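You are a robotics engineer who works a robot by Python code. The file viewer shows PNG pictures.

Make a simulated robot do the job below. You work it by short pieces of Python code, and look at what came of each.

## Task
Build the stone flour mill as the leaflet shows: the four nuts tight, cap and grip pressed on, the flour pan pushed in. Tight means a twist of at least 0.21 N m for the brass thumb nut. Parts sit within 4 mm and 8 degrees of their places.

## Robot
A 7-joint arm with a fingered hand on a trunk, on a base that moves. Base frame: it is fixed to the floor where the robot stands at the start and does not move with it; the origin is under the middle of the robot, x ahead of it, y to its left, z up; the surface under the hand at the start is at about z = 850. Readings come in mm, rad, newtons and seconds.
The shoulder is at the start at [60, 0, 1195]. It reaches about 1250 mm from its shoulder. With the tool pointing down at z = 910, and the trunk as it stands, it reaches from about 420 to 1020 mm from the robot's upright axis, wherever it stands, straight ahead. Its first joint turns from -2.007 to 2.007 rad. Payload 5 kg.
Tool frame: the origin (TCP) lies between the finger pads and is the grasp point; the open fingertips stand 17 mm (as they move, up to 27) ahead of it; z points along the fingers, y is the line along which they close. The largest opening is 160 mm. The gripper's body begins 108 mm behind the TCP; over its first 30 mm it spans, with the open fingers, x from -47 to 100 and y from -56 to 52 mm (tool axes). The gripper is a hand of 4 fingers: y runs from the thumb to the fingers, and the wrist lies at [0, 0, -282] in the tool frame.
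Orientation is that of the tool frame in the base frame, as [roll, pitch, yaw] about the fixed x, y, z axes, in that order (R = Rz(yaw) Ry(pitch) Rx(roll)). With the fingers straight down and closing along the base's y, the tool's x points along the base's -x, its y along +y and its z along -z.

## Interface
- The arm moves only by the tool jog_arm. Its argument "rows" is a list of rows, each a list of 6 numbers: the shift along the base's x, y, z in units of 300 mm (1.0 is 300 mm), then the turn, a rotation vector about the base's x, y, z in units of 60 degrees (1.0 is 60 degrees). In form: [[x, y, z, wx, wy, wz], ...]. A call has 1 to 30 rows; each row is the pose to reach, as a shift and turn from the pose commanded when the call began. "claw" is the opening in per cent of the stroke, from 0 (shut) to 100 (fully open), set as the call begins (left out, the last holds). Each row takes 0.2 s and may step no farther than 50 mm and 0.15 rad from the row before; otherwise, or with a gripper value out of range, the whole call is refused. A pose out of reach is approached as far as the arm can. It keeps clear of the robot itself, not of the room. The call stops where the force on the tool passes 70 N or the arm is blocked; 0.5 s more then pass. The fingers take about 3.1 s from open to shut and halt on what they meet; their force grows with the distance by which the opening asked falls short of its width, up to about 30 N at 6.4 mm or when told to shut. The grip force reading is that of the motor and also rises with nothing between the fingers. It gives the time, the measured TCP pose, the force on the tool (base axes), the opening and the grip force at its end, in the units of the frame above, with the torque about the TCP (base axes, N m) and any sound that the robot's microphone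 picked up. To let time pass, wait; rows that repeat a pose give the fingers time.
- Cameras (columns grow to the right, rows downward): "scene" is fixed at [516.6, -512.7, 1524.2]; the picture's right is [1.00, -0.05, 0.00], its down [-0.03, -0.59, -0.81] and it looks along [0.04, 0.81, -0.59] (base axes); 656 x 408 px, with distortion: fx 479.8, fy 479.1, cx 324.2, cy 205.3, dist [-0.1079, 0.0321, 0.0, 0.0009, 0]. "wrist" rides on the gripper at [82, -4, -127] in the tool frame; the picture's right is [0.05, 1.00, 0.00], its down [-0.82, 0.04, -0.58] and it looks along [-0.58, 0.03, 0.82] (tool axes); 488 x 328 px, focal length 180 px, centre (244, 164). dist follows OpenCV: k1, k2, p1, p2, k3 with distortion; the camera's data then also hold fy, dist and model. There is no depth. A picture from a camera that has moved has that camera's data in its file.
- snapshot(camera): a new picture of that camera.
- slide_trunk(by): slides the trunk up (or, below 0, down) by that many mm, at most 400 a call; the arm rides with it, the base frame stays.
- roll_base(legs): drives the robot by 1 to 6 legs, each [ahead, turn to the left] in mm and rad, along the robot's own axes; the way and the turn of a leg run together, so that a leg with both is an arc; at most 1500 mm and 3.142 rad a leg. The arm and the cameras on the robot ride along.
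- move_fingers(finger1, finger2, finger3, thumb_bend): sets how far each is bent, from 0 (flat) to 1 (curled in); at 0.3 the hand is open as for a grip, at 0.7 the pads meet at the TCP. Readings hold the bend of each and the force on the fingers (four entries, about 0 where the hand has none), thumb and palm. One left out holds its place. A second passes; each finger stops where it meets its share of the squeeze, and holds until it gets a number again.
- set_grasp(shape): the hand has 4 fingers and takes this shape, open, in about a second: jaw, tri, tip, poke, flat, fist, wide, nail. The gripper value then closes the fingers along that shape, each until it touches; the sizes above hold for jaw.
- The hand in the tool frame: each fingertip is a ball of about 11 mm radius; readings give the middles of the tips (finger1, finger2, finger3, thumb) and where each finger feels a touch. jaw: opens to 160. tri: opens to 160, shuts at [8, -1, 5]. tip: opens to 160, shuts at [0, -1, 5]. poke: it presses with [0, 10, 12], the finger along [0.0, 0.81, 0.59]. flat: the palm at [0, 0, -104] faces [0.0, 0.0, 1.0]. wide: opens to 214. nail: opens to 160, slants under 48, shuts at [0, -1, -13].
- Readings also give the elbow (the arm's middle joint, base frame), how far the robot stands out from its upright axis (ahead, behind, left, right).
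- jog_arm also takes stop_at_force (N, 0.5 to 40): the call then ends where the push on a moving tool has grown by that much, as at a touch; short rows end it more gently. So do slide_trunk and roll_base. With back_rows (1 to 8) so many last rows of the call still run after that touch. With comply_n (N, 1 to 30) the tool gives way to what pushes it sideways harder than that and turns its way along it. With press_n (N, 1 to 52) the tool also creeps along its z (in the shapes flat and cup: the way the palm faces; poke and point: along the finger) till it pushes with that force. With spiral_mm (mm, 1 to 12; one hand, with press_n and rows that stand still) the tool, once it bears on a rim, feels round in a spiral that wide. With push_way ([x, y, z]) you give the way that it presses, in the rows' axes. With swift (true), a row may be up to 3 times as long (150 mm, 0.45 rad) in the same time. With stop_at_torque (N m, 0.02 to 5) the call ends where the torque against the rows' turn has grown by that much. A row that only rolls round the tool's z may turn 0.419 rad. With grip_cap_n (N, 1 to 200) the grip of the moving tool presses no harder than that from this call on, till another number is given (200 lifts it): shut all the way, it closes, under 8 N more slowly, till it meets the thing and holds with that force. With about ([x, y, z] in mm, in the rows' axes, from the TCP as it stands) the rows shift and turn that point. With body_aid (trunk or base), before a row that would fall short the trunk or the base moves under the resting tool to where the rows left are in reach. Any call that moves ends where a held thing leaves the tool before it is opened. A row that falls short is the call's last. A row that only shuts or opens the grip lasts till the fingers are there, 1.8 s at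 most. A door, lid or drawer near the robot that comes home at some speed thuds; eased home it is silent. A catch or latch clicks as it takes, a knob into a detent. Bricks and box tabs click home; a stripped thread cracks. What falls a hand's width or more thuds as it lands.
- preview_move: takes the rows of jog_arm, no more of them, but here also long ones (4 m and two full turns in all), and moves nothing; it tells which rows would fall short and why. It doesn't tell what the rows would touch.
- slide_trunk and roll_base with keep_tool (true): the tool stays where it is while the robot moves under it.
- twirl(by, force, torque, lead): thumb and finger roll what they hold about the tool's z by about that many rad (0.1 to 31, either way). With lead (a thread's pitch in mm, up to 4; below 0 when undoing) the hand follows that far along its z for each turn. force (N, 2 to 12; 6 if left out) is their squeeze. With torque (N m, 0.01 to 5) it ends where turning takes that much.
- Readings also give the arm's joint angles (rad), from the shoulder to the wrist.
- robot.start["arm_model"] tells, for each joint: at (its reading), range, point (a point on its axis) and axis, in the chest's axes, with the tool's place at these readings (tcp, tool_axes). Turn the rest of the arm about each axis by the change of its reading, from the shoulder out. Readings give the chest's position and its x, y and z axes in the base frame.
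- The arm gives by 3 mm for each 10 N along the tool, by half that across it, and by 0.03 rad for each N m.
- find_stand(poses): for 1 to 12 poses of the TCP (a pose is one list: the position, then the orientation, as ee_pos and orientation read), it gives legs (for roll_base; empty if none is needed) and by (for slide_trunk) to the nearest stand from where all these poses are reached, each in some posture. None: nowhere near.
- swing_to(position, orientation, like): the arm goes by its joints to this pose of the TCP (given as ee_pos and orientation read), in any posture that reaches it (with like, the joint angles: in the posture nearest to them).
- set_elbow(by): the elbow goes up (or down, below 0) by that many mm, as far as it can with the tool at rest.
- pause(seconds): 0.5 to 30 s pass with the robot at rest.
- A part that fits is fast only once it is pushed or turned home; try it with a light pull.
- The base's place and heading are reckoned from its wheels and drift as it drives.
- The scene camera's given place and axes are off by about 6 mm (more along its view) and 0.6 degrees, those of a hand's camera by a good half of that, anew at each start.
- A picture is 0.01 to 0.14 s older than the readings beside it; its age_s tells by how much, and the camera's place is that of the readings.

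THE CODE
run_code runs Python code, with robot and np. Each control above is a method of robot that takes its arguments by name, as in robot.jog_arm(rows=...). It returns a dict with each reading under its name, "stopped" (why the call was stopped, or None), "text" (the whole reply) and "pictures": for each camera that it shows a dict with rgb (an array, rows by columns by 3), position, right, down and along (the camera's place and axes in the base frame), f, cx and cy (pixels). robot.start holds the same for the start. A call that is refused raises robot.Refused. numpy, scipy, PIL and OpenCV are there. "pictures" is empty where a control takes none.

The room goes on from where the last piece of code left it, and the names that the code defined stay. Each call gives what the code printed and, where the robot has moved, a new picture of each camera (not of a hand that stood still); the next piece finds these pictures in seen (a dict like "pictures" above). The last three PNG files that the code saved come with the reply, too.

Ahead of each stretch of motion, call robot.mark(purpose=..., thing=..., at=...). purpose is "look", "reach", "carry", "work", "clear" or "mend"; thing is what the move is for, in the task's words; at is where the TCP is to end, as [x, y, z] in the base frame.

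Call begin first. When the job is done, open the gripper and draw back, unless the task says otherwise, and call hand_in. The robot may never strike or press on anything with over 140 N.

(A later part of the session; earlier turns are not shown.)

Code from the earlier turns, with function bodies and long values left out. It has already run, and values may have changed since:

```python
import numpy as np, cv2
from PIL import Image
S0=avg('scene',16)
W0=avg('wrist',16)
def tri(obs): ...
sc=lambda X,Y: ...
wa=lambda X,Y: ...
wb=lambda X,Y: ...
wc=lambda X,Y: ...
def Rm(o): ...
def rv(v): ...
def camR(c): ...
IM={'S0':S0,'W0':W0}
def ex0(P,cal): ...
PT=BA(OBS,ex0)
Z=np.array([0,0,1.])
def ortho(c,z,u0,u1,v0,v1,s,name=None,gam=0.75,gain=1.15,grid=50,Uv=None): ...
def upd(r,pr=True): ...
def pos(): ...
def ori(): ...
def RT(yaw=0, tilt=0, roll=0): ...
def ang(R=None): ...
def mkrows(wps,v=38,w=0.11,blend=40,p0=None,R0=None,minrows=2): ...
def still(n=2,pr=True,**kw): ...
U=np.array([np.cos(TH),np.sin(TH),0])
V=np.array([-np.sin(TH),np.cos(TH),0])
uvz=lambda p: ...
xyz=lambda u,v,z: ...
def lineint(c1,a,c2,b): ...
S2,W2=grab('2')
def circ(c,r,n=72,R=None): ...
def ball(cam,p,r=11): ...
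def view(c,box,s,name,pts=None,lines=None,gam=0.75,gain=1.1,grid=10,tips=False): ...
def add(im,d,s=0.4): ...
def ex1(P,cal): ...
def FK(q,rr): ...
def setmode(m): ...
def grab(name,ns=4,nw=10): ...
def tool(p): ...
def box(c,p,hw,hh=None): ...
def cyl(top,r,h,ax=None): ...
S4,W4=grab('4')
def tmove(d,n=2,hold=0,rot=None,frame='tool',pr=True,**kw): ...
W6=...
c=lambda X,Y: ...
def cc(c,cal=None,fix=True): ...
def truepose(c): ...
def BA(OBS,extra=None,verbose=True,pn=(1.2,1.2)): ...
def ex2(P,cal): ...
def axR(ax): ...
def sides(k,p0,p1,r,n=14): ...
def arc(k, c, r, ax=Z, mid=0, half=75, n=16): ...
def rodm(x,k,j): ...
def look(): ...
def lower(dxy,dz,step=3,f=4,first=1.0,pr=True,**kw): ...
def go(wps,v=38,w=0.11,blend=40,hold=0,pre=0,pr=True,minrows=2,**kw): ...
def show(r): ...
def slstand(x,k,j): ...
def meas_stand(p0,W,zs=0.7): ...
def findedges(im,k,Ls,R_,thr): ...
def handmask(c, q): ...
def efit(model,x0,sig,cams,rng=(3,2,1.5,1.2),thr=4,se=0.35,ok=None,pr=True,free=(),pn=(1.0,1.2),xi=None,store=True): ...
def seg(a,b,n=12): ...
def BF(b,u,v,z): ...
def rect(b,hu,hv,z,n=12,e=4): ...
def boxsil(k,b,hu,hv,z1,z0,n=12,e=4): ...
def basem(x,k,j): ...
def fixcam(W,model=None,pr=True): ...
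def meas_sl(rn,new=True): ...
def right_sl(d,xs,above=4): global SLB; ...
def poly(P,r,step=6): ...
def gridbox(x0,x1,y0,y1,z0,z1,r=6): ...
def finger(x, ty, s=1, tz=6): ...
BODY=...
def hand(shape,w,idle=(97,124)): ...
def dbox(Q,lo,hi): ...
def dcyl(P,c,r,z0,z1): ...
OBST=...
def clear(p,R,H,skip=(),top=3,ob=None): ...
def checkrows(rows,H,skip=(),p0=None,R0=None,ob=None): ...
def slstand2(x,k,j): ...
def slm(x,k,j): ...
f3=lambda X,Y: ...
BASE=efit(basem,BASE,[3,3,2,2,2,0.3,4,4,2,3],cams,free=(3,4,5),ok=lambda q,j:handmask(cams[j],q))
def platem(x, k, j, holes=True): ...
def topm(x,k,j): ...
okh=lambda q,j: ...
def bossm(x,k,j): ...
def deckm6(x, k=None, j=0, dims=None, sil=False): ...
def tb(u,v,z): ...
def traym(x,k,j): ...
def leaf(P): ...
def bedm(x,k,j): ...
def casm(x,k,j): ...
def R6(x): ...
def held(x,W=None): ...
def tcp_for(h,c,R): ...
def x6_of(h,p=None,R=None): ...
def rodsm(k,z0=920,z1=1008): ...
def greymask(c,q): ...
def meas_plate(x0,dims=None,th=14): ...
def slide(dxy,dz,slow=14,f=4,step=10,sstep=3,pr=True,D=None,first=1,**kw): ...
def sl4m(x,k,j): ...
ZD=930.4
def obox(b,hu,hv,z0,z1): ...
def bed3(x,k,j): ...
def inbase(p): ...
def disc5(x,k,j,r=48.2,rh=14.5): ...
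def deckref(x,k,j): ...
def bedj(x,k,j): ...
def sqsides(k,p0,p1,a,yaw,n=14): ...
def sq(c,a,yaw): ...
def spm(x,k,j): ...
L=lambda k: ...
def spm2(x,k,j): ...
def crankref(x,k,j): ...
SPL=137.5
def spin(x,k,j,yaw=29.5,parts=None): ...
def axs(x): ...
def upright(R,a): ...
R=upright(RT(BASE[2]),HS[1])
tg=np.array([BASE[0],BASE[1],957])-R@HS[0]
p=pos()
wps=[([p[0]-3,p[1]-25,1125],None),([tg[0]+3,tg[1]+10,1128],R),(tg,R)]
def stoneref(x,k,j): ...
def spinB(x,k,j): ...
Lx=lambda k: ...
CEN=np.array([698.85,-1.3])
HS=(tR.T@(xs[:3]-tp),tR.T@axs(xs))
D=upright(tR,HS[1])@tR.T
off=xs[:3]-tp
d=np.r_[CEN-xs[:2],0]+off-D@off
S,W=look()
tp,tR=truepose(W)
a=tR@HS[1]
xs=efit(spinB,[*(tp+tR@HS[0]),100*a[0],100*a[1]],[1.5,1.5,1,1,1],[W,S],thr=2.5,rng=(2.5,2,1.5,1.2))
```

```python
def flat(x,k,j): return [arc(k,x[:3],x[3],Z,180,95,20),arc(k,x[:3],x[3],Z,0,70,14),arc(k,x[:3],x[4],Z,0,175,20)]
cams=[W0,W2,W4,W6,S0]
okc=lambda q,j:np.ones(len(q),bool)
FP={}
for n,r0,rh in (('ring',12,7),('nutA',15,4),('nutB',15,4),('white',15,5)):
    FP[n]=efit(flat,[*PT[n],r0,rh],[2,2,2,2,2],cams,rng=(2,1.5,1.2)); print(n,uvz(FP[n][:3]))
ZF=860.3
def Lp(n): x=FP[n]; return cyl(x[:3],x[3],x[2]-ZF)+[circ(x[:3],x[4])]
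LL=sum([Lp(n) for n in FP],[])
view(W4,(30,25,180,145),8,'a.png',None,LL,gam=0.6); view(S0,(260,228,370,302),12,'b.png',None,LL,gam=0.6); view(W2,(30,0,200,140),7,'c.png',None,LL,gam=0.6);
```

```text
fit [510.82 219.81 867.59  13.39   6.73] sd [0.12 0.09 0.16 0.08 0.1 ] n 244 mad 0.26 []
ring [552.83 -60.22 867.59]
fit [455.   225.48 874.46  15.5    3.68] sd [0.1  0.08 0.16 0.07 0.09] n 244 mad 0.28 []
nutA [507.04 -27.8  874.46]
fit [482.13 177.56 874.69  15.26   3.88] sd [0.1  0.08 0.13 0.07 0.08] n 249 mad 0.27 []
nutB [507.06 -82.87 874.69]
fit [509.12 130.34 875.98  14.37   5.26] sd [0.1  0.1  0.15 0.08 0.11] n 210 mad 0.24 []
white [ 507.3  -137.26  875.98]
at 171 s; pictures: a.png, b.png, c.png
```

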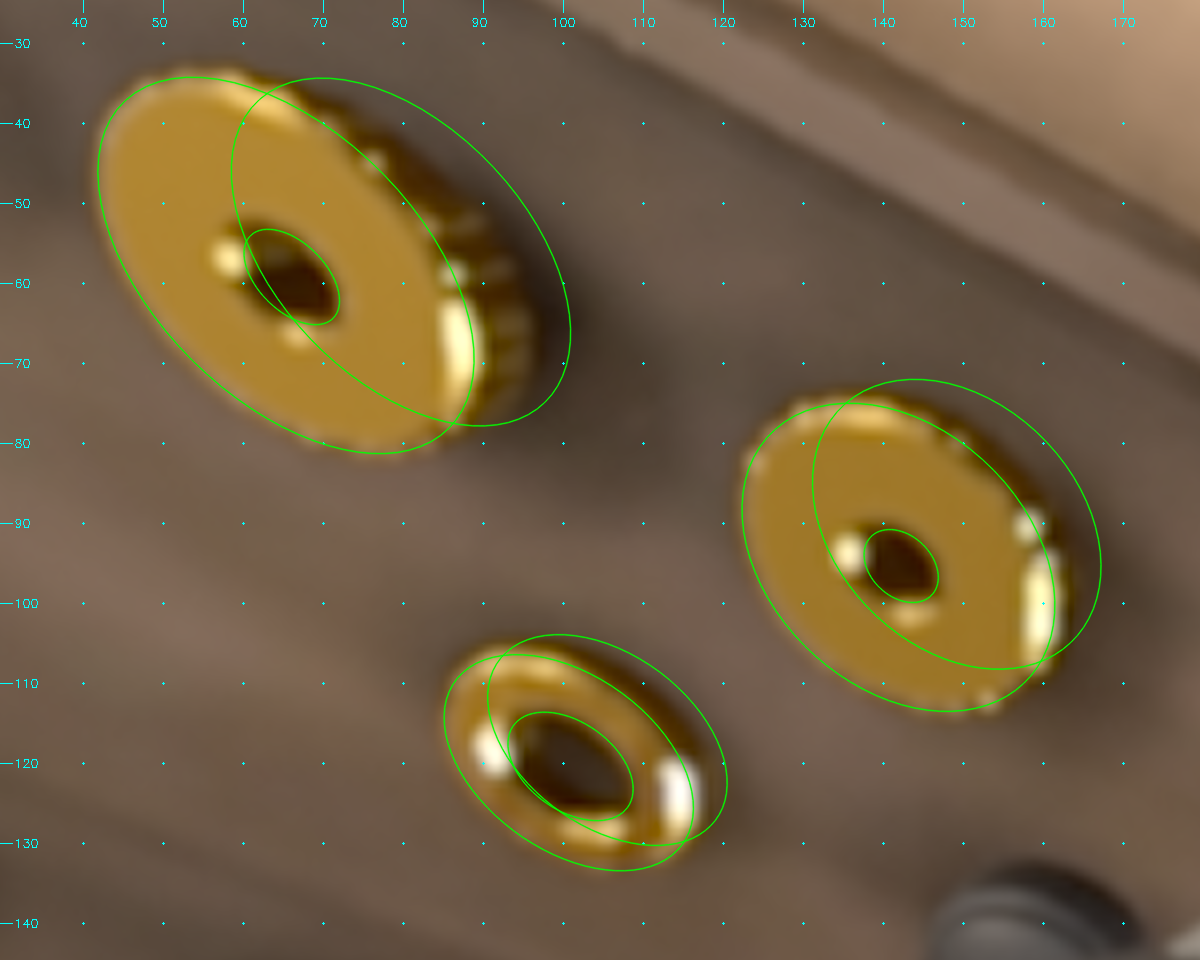

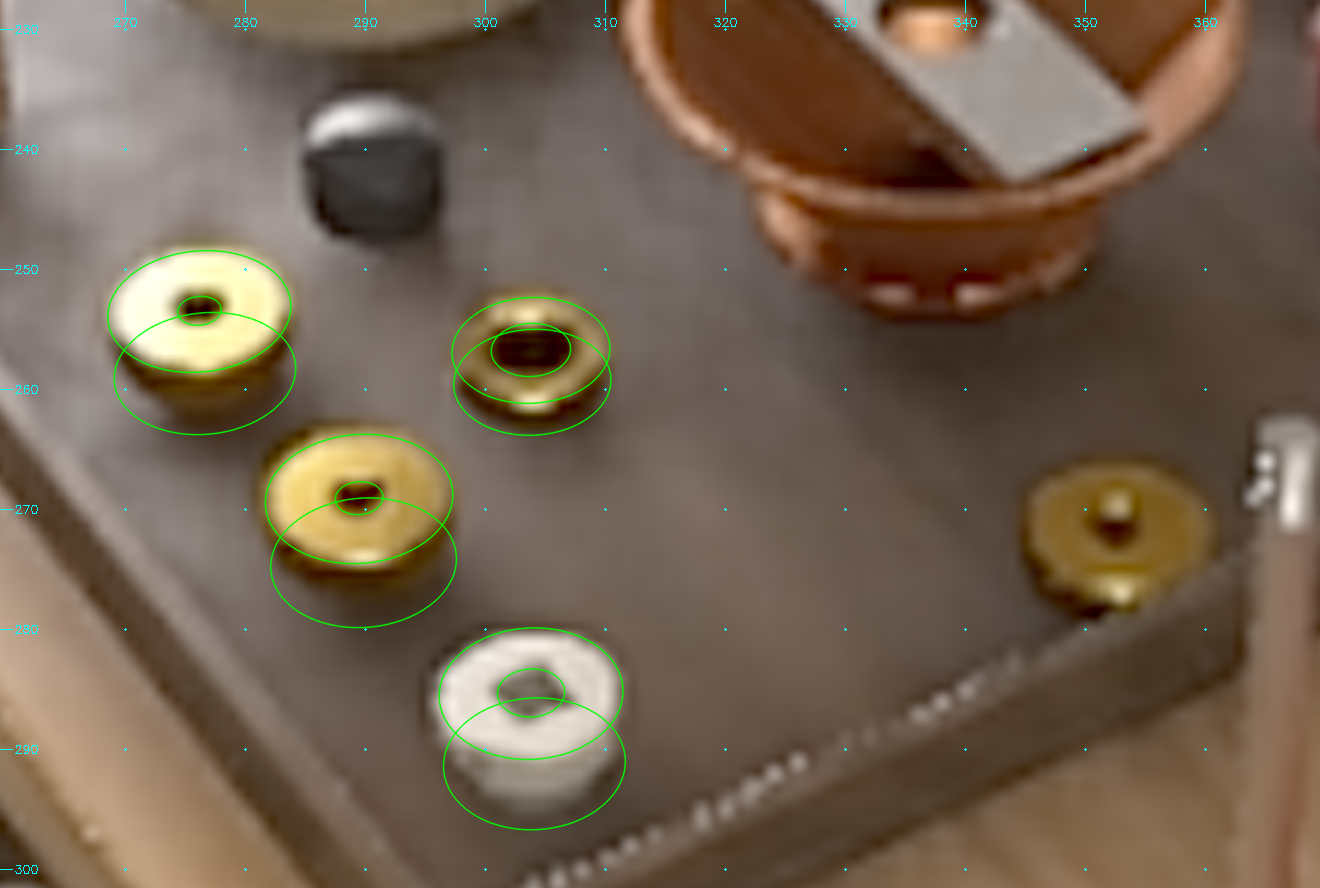

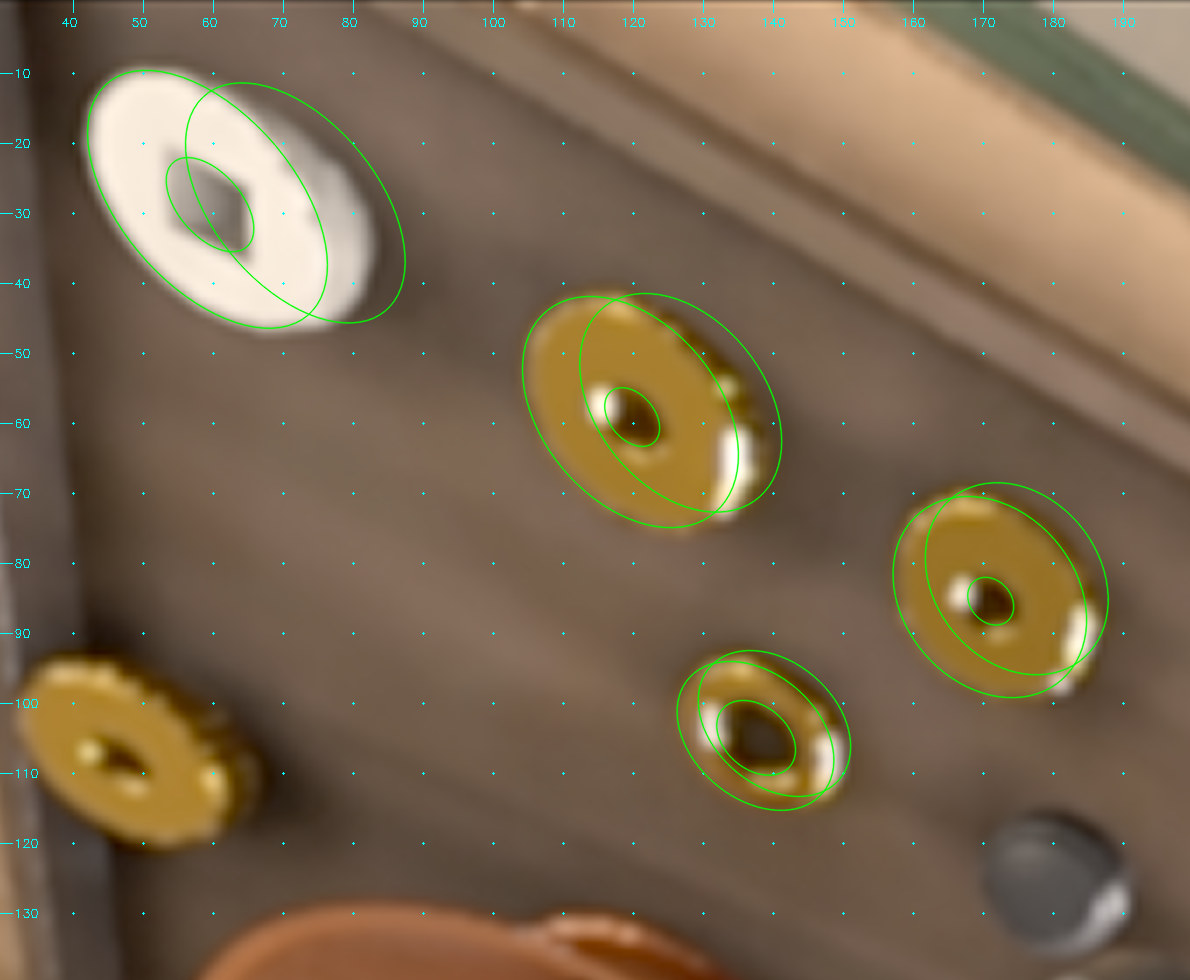

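```python
robot.mark(purpose='clear',thing='steel spindle',at=(pos()-U*60+Z*45).round().tolist())
r=upd(robot.set_grasp(shape='nail')); print(r['fingertips'],r['bend'])
S,W=look(); fixcam(W,stoneref)
def spinS(x,k,j,h0=25):
    ax=np.array([x[0],x[1],100.]);ax/=np.linalg.norm(ax); b=np.r_[CEN,938]-ax*7; P=lambda h:b+ax*h
    return sqsides(k,P(h0),P(122),4.85,x[2],24)+[arc(k,P(x[3]),4,ax,180,100,10)]
SPS=efit(spinS,[0,0,BASE[2],137.5],[2,2,3,1.5],[W,S],thr=2.5,rng=(4,3,2,1.5,1.2))
Image.fromarray(np.hstack([view(W,(210,90,270,210),9,None,None,spinS(SPS,cc(W),0),gam=0.7),view(S,(400,235,455,325),12,None,None,spinS(SPS,cc(S),0),gam=0.7)])).save('a.png')
def hopm(x,k,j): return [circ(x[:3],x[3],48)]
p0,e=tri([(cc(S0),sc(789,545)),(cc(W2),(102.7,165.7))]); print(p0,e)
cams=[S0,W2,W6]
HOP=efit(hopm,[*p0,53],[3,3,3,3],cams,ok=lambda q,j:handmask(cams[j],q)|(j==0)); print(uvz(HOP[:3]))
p0,e=tri([(cc(S0),(291,238.5)),(cc(W2),(180.5,126.5)),(cc(W0),(145,100.3))]); print('cap',p0,uvz(p0),e); PT['cap']=p0
view(S0,(260,190,440,290),7,'b.png',PT,[circ(HOP[:3],HOP[3])]);
```

```text
t=171.8 pos [ 697.     0.4 1026.2] ypr [31.78, -0.4, 2.15] F [0.1, -0.8, -0.4] T [-0.02, -0.02, -0.01] w 160.1 gf 0.2 ff [0.1, 0.0, 0.0, 0.0, 0.0, 0.0] | stop: None
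[[29.8, 123.6, -13.8], [0.0, 88.5, 8.5], [-29.8, 124.2, -13.9], [0.2, -86.1, 7.3]] [0.02, 0.31, 0.03, 0.31]
fit [0.] sd [1.] n 135 mad 0.24 [[-0.62, -0.91, -0.08]]
fit [ -0.07  -0.38  31.87 134.24] sd [0.25 0.22 1.15 0.42] n 105 mad 0.24 []
[581.14 249.69 912.74] [[-0.1, 0.2], [-0.1, 0.3]]
fit [581.75 251.64 911.96  52.27] sd [0.2  0.22 0.25 0.16] n 95 mad 0.17 []
[630.24 -67.45 911.96]
cap [483.42 270.48 872.88] [553.94  -2.64 872.88] [[-0.8, 0.7], [0.0, 1.3], [-0.1, 0.6]]
at 172 s; pictures: scene, wrist, a.png, b.png
```

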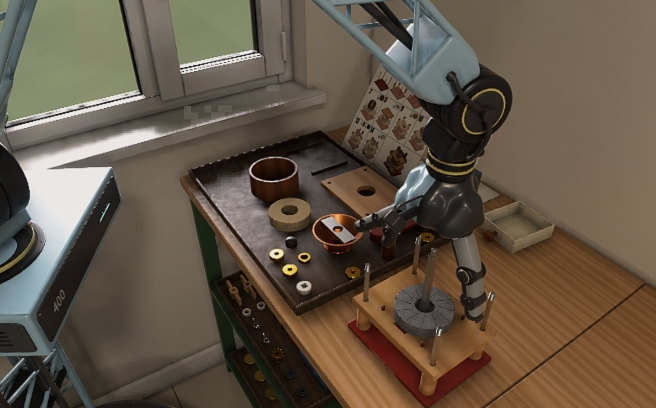

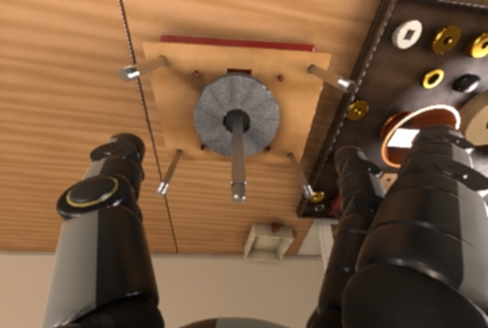

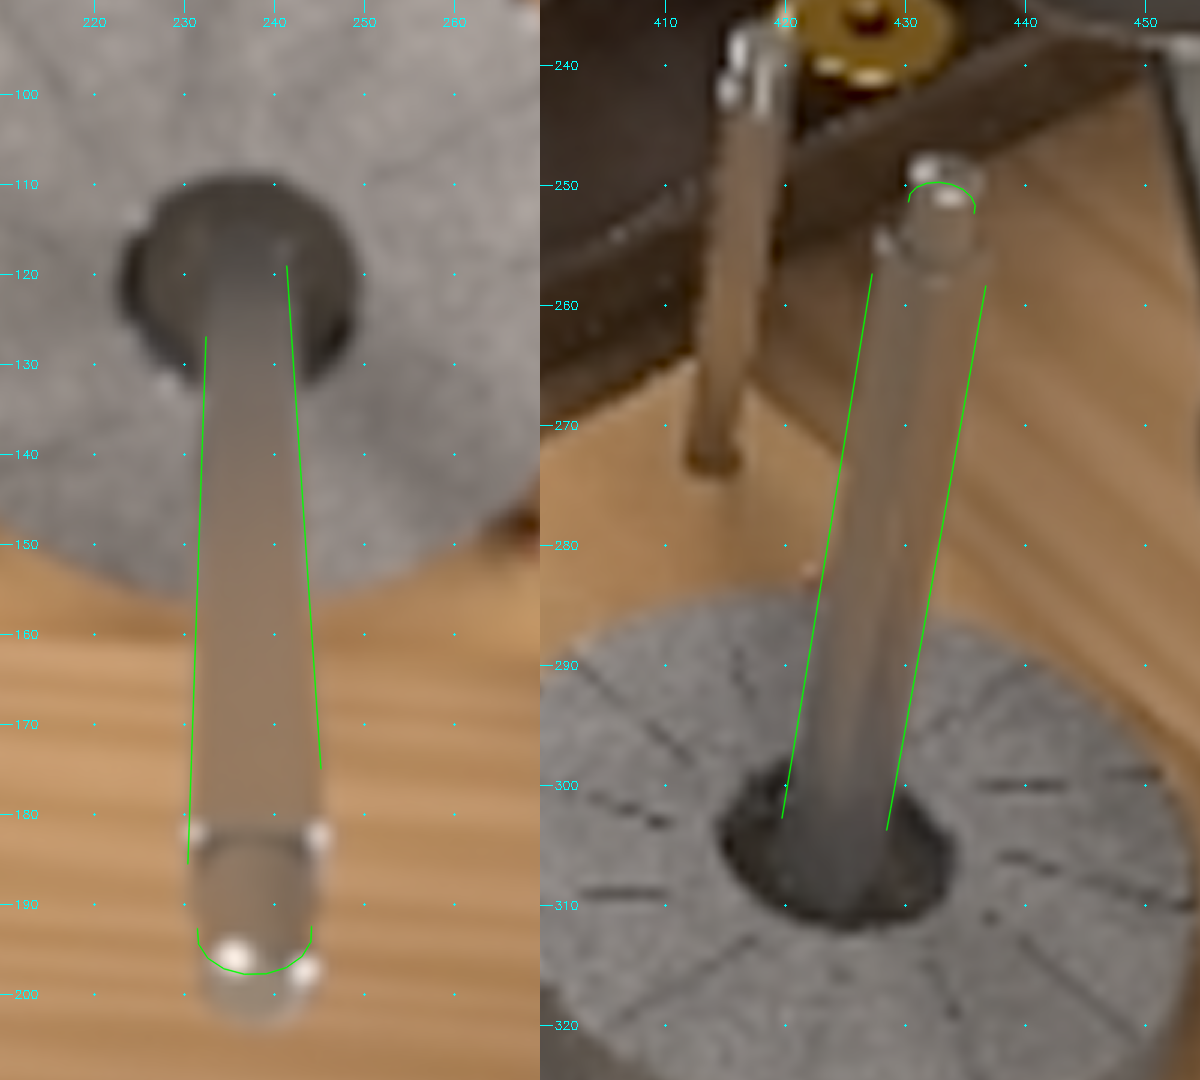

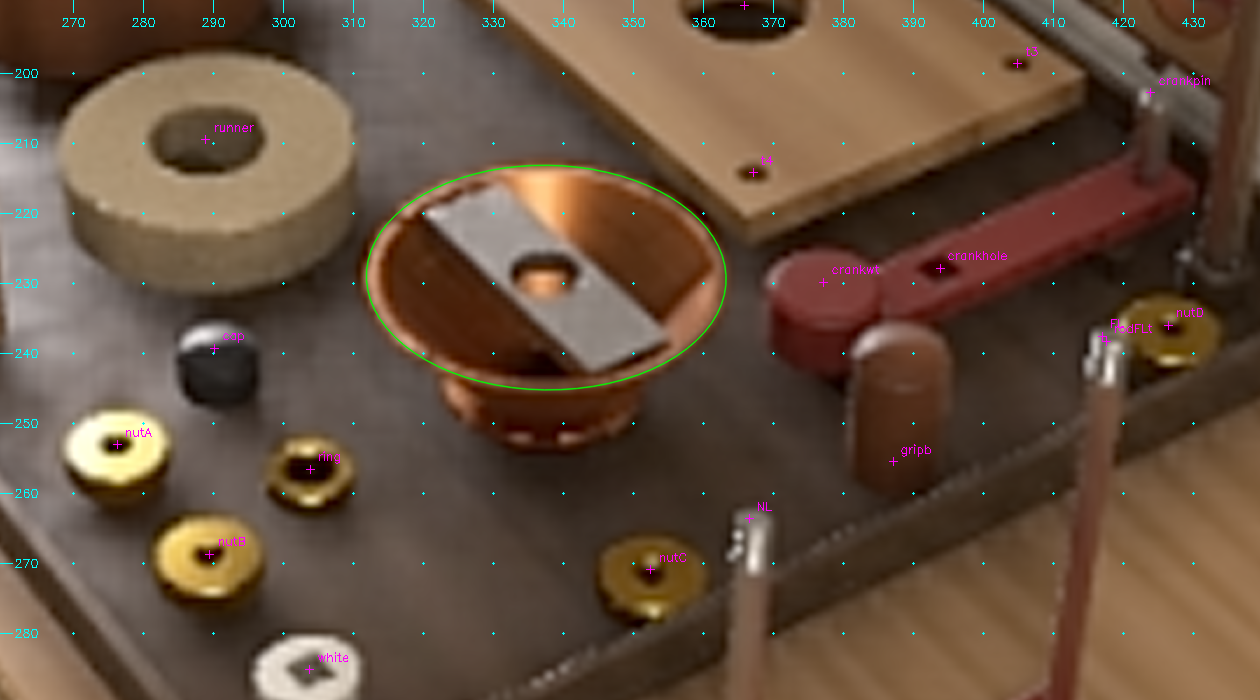

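```python
OBST['spindle']=('c',np.r_[CEN,0],7.5,930,1070)
def hopper_ob(c,ztop):
    def f(P):
        rr=np.linalg.norm(P[:,:2]-np.array(c[:2]),axis=1); A=np.array([52.5,ztop]);B=np.array([27,ztop-34]); Q=np.c_[rr,P[:,2]]
        t=np.clip((Q-A)@(B-A)/((B-A)@(B-A)),0,1); d=np.linalg.norm(Q-(A+t[:,None]*(B-A)),axis=1)
        inside=(rr<52.5)&(P[:,2]<ztop)&(rr<27+25.5*(P[:,2]-(ztop-34))/34)
        return np.minimum(np.minimum(np.where(inside,0,d),dcyl(P,c,30,ztop-52,ztop-34)),dcyl(P,c,45,ztop-6,ztop))
    return ('f',f)
OBST['hopper']=hopper_ob(HOP,HOP[2])
RUN=efit(lambda x,k,j:[arc(k,x[:3],x[3],Z,180,100,24),arc(k,x[:3],x[4],Z,0,175,24)],[*PT['runner'],48,18],[2,2,2,2,2],[S0,W0,W2,W4,IM['W9']]); print(uvz(RUN[:3]))
OBST['runner']=('c',RUN[:3],RUN[3],860,RUN[2])
for n in ('nutA','nutB','white'): OBST[n]=('c',FP[n][:3],15.3,860,FP[n][2])
for n in ('nutC','nutD'): OBST[n]=('c',PT[n],15.3,860,875)
OBST['cap']=('c',PT['cap'],12.5,860,881); OBST['grip']=('c',PT['gripb'],13,860,908)
robot.mark(purpose='reach',thing='brass ring',at=[511,220,862])
p=pos(); R=RT(52); rg=FP['ring'][:3]
wps=[(p+Z*30-U*45,None),(p+Z*32-U*85+V*90,RT(40)),([rg[0],rg[1],985],R),([rg[0],rg[1],925],R)]
rows=mkrows(wps,v=40,blend=[20,50,30]); print(len(rows),checkrows(rows,hand('tip',160,(124,))),checkrows(rows[:8],hand('tip',80,(124,))))
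```

```text
fit [481.44 359.82 885.49  48.1   18.53] sd [0.16 0.12 0.22 0.16 0.11] n 224 mad 0.24 []
[596.2   76.1  885.49]
13 [(5.6, 6, 'rNL', [0, -93, 4]), (20.7, 7, 'rNL', [0, -93, 4]), (24.9, 1, 'rNR', [0, -93, 4])] [(18.5, 5, 'rNL', [0, -53, 4]), (24.3, 6, 'rNL', [0, -53, 4]), (30.6, 2, 'rNL', [0, 51, 6])]
at 172 s; pictures: none, as the robot has not moved
```

```python
wps=[(p+Z*30-U*45,None),(p+Z*32-U*85+V*90,RT(40)),([rg[0],rg[1],1035],R),([rg[0],rg[1],915],R)]
r=go(wps,v=40,blend=[20,50,50],claw=22.5,hold=2)
S,W=look(); print(r['fingertips'],r['bend'])
view(W,(0,0,488,328),3,'a.png',PT,None,grid=50,tips=True,gam=0.65); view(S,box(S,pos(),65,55),9,'b.png',None,None,gam=0.6,tips=True);
```

```text
t=175.7 pos [512.6 221.5 914.6] ypr [52.12, -0.17, 0.09] F [0.16, 0.2, -0.13] T [0.01, -0.02, 0.0] w 35.5 gf 0.0 ff [0.0, 0.0, 0.0, 0.0, 0.1, 0.0] | stop: None
[[29.6, 125.4, -15.4], [-0.4, 27.8, -11.7], [-29.8, 124.1, -15.2], [-0.1, -30.9, -12.9]] [0.01, 0.66, 0.01, 0.51]
at 176 s; pictures: scene, wrist, a.png, b.png
```

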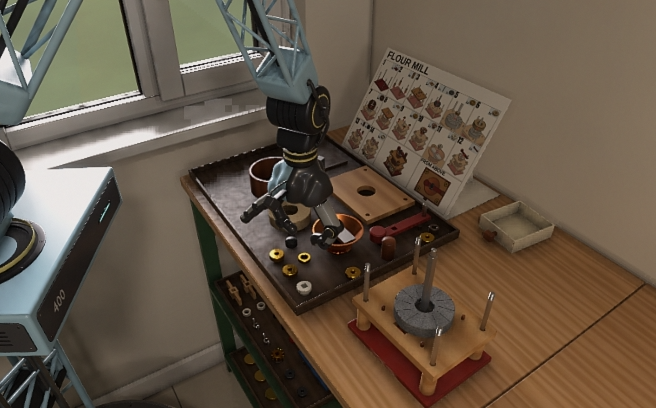

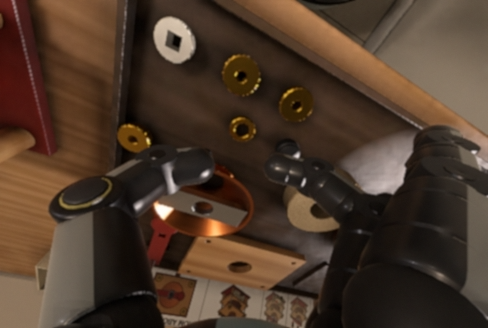

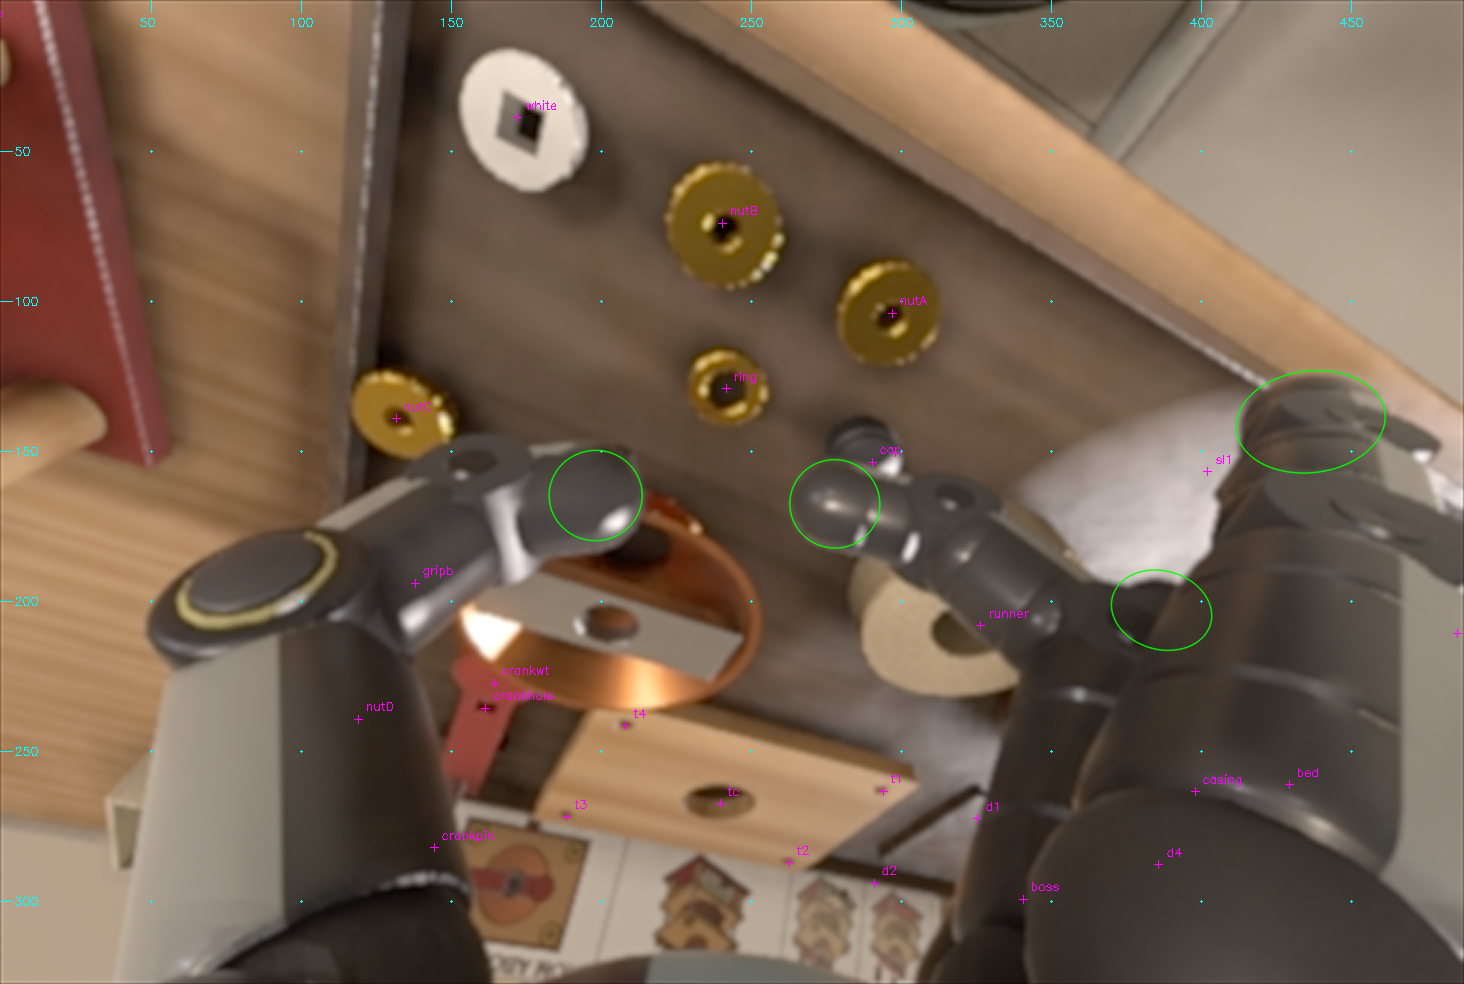

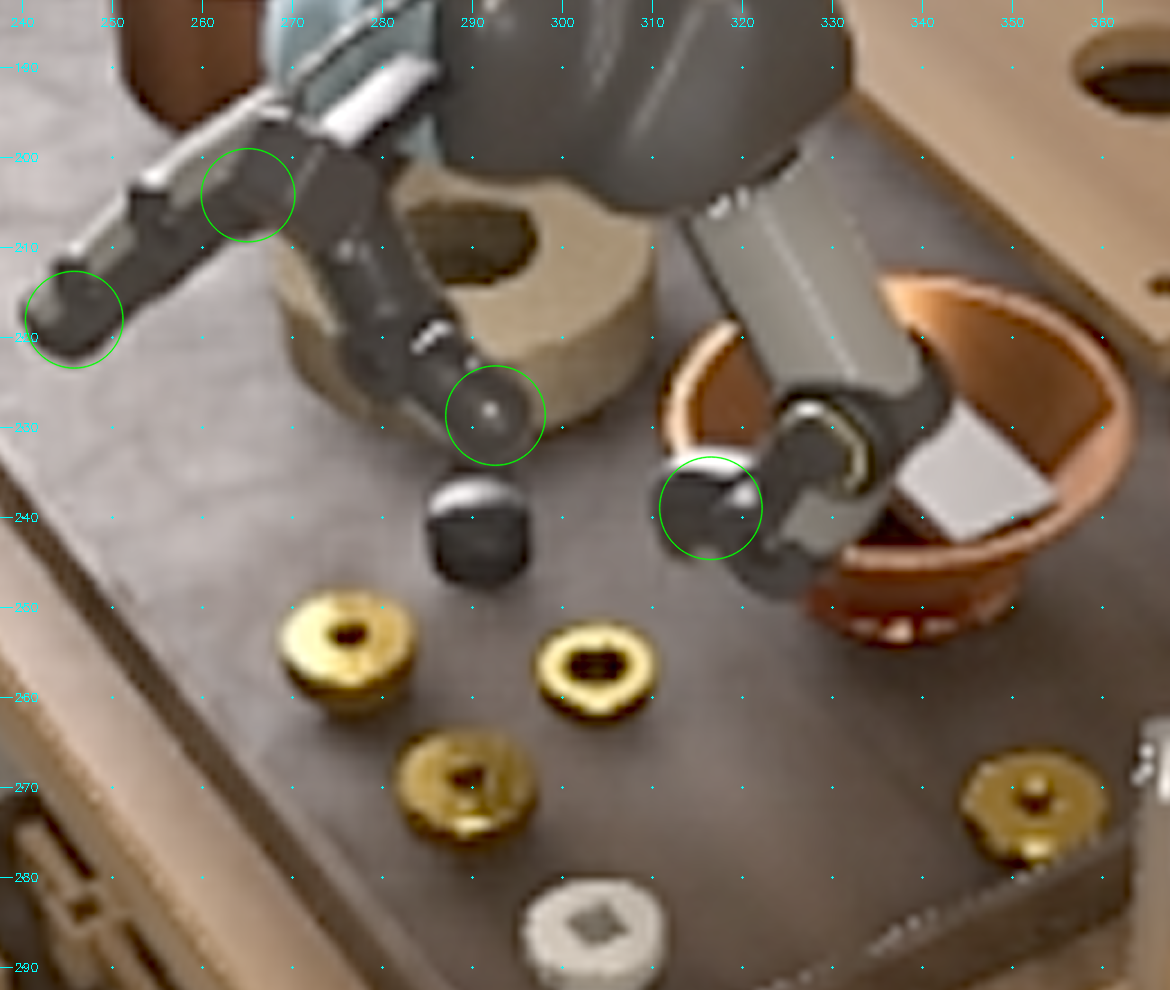

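```python
import inspect
print(pos(),ang())
S,W=look()
view(W,None,2,'w.png') if False else None
```

```text
[512.6 221.5 914.6] [52.12 -0.17  0.09]
at 176 s; pictures: none, as the robot has not moved
```

```python
print(OBST.keys()); print(BODY[:5])
view(W,(0,0,488,328),2,'w.png',pts={'ring':FP['ring'][:3]},tips=False,grid=0) 
view(S,(0,0,656,408),2,'s.png',grid=0)
print(FP)
```

```text
dict_keys(['sill', 'wall', 'win', 'table', 'tray', 'twN', 'twF', 'twL', 'twR', 'casing', 'runner', 'rNL', 'sNL', 'rFL', 'sFL', 'rFR', 'sFR', 'rNR', 'sNR', 'spindle', 'leaf', 'top', 'hopper', 'nutA', 'nutB', 'white', 'nutC', 'nutD', 'cap', 'grip'])
[array([ -44.,  -51., -161.,    6.]), array([ -44.  ,  -51.  , -148.25,    6.  ]), array([ -44. ,  -51. , -135.5,    6. ]), array([ -44.  ,  -51.  , -122.75,    6.  ]), array([ -44.,  -51., -110.,    6.])]
{'ring': array([510.82, 219.81, 867.59,  13.39,   6.73]), 'nutA': array([455.  , 225.48, 874.46,  15.5 ,   3.68]), 'nutB': array([482.13, 177.56, 874.69,  15.26,   3.88]), 'white': array([509.12, 130.34, 875.98,  14.37,   5.26])}
at 176 s; pictures: w.png, s.png
```

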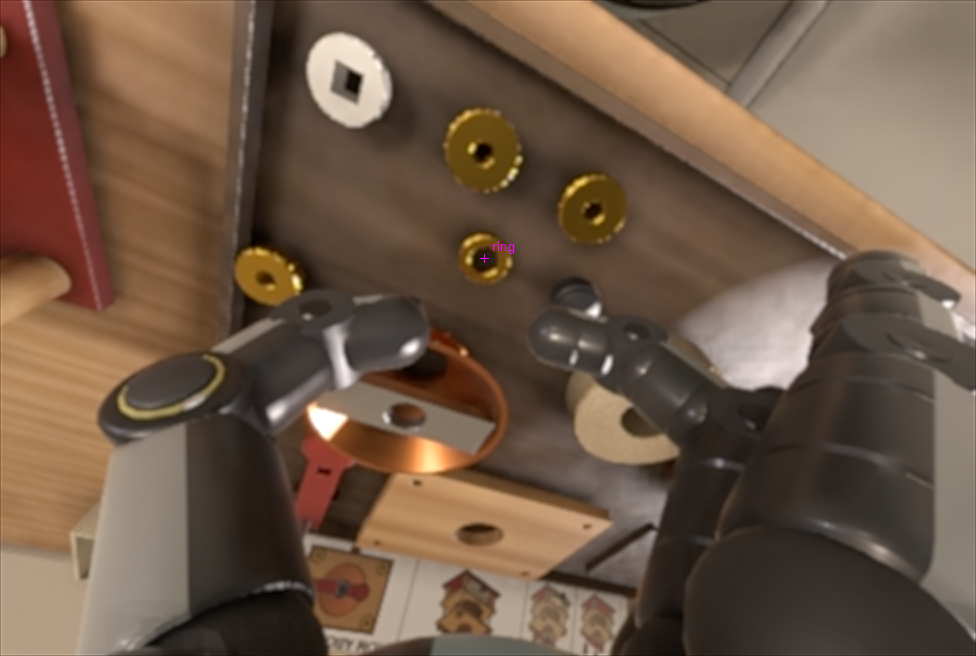

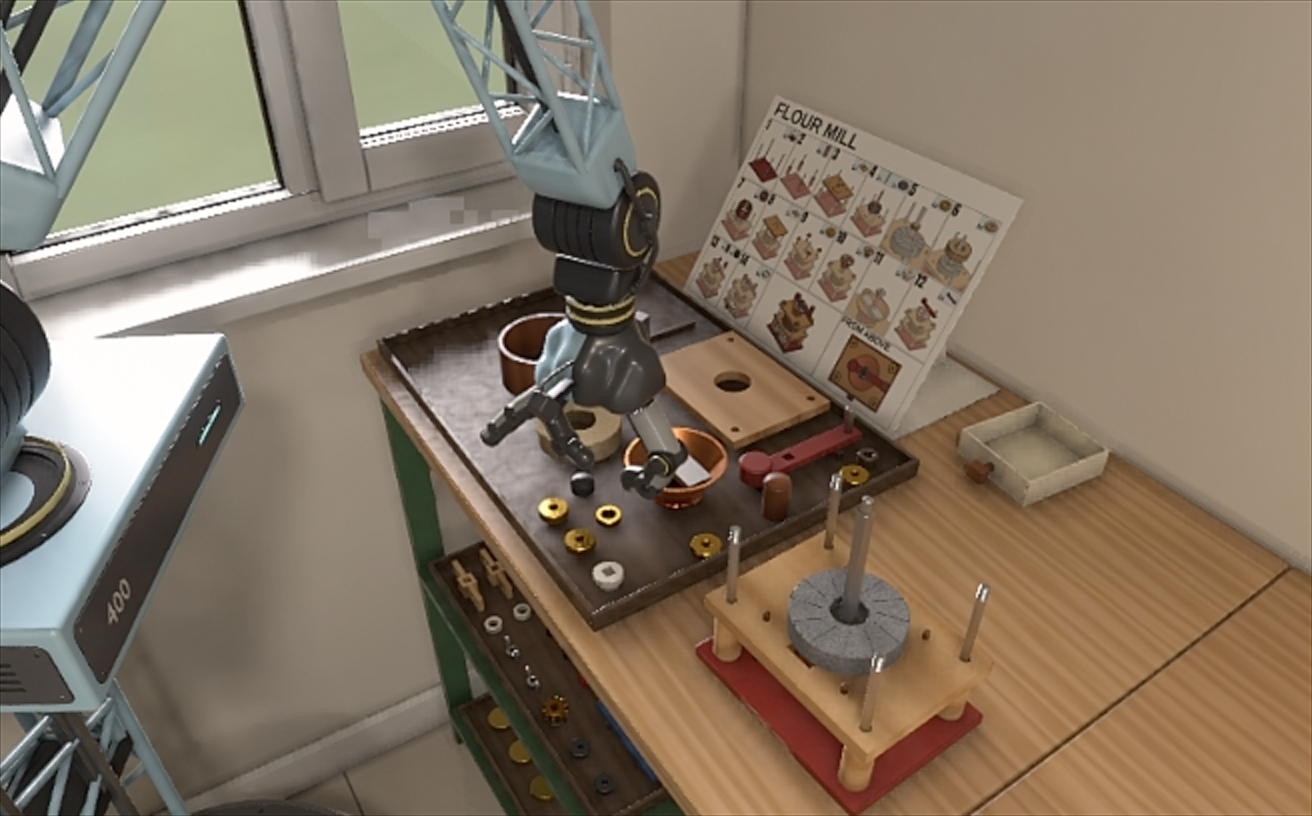

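```python
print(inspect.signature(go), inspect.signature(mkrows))
x=efit(flat,FP['ring'],[2,2,0.05,0.5,0.5],[W],rng=(2,1.5,1.2))
RG=x.copy()
view(W,(190,95,330,215),8,'w.png',lines=flat(x,cc(W),0),tips=True,grid=0)
def nailhand(w):
    fy=w/2+10; ty=w/2+13
    H=list(BODY)
    H+=poly([(0,38,-108),(0,fy+37,-50)],13)+poly([(0,fy+37,-50),(0,fy+20,-20)],11.5)+poly([(0,fy+20,-20),(0,fy,-11.7)],10.3)
    H+=poly([(0,-40,-108),(0,-ty-44,-52)],16)+poly([(0,-ty-44,-52),(0,-ty-21,-20)],14)+poly([(0,-ty-21,-20),(0,-ty,-12.9)],12)
    for x in (30,-30): H+=poly([(x,38,-108),(x,75,-66)],13)+poly([(x,75,-66),(x,98,-35)],12)+poly([(x,98,-35),(x,124.5,-15.3)],10.3)
    return np.array(H)
for yaw,tilt,roll in [(52,0,0),(52,6,-4),(52,6,4),(53,6,-4),(54,6,-4),(54,5,-5),(53,8,-3),(54,0,-5)]:
    R=RT(yaw,tilt,roll); p=np.r_[RG[:2],862.3]-R@np.array([0,-1,-3.])+[0,0,3]*np.array([0,0,0])
    p[2]=861.3+18*abs(np.sin(np.radians(roll)))
    print(yaw,tilt,roll,[clear(p,R,nailhand(w),skip=('tray',),top=4) for w in (35.5,)], (p+R@[30,124.5,-15.3]).round(1))
```

```text
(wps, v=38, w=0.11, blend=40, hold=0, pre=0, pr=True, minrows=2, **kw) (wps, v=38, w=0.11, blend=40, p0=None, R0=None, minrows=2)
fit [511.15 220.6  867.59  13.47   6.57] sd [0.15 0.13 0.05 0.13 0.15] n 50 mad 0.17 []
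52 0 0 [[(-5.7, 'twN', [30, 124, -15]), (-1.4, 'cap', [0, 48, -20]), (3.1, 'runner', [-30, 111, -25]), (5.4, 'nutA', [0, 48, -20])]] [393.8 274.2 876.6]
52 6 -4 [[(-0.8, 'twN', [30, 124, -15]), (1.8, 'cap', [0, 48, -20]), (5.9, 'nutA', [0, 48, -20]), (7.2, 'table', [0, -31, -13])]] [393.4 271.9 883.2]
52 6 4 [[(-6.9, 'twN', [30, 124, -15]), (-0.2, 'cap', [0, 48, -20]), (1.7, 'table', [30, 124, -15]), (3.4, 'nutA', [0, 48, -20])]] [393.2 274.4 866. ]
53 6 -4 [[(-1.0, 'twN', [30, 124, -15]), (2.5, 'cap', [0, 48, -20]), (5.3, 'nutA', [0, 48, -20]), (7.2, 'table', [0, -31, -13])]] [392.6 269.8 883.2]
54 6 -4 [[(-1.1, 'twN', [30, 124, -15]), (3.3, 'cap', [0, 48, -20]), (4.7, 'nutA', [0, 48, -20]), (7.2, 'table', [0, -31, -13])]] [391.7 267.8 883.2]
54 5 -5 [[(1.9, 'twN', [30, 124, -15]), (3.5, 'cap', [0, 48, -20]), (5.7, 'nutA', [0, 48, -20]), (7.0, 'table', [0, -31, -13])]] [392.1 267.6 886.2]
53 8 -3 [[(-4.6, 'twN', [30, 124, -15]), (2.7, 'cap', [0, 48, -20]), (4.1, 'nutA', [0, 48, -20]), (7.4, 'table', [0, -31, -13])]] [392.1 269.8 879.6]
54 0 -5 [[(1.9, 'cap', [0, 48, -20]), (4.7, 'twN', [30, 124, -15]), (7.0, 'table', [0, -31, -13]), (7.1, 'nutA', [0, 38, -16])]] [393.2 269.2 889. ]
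at 176 s; pictures: w.png
```

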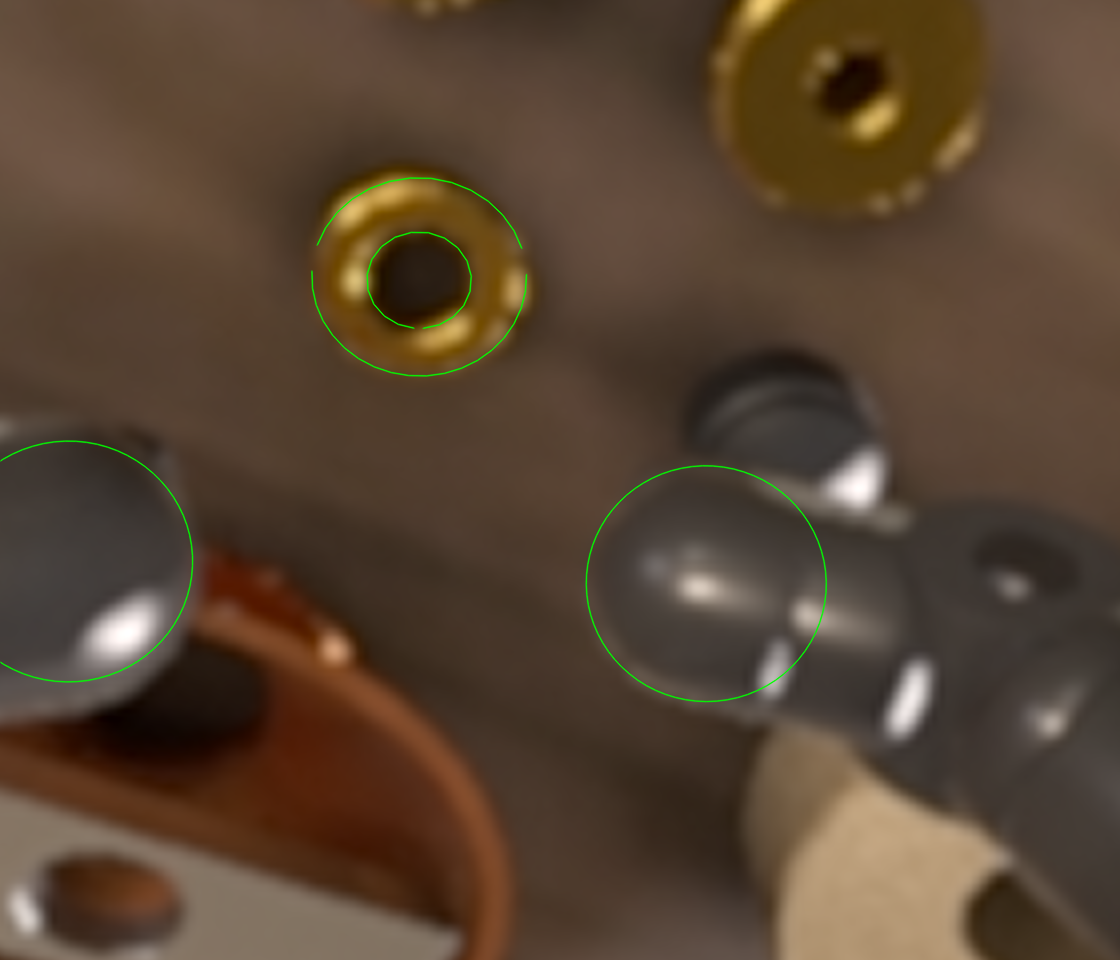

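```python
R=RT(55.5,0,-4.4)
pc=np.r_[511.1,220.5,865.0]
p=pc-R@np.array([0,-0.8,-3.5]); p[2]=867.5
print(p,clear(np.r_[p[:2],862.5],R,nailhand(35.5),skip=('tray',),top=4))
robot.mark(purpose='reach',thing='brass ring',at=[float(p[0]),float(p[1]),862.5])
r=go([(np.r_[p[:2],895],R),(p,R)],v=14,stop_at_force=4)
S,W=look()
view(W,(170,95,350,245),6,'w.png',lines=flat(RG,cc(W),0),tips=False,grid=0)
view(S,(215,170,375,300),6,'s.png',grid=0)
```

```text
[510.22 221.1  867.5 ] [(2.8, 'cap', [0, 48, -20]), (3.0, 'twN', [30, 124, -15]), (5.5, 'hopper', [0, -71, -58]), (5.5, 'nutA', [0, 48, -20])]
t=178.2 pos [509.1 217.  867.4] ypr [55.73, 0.52, 4.27] F [-0.3, -0.4, 0.4] T [-0.03, 0.02, -0.02] w 35.5 gf 0.0 ff [0.1, 0.1, 0.0, 0.0, 0.0, 0.0] | stop: None
at 178 s; pictures: scene, wrist, w.png, s.png
```

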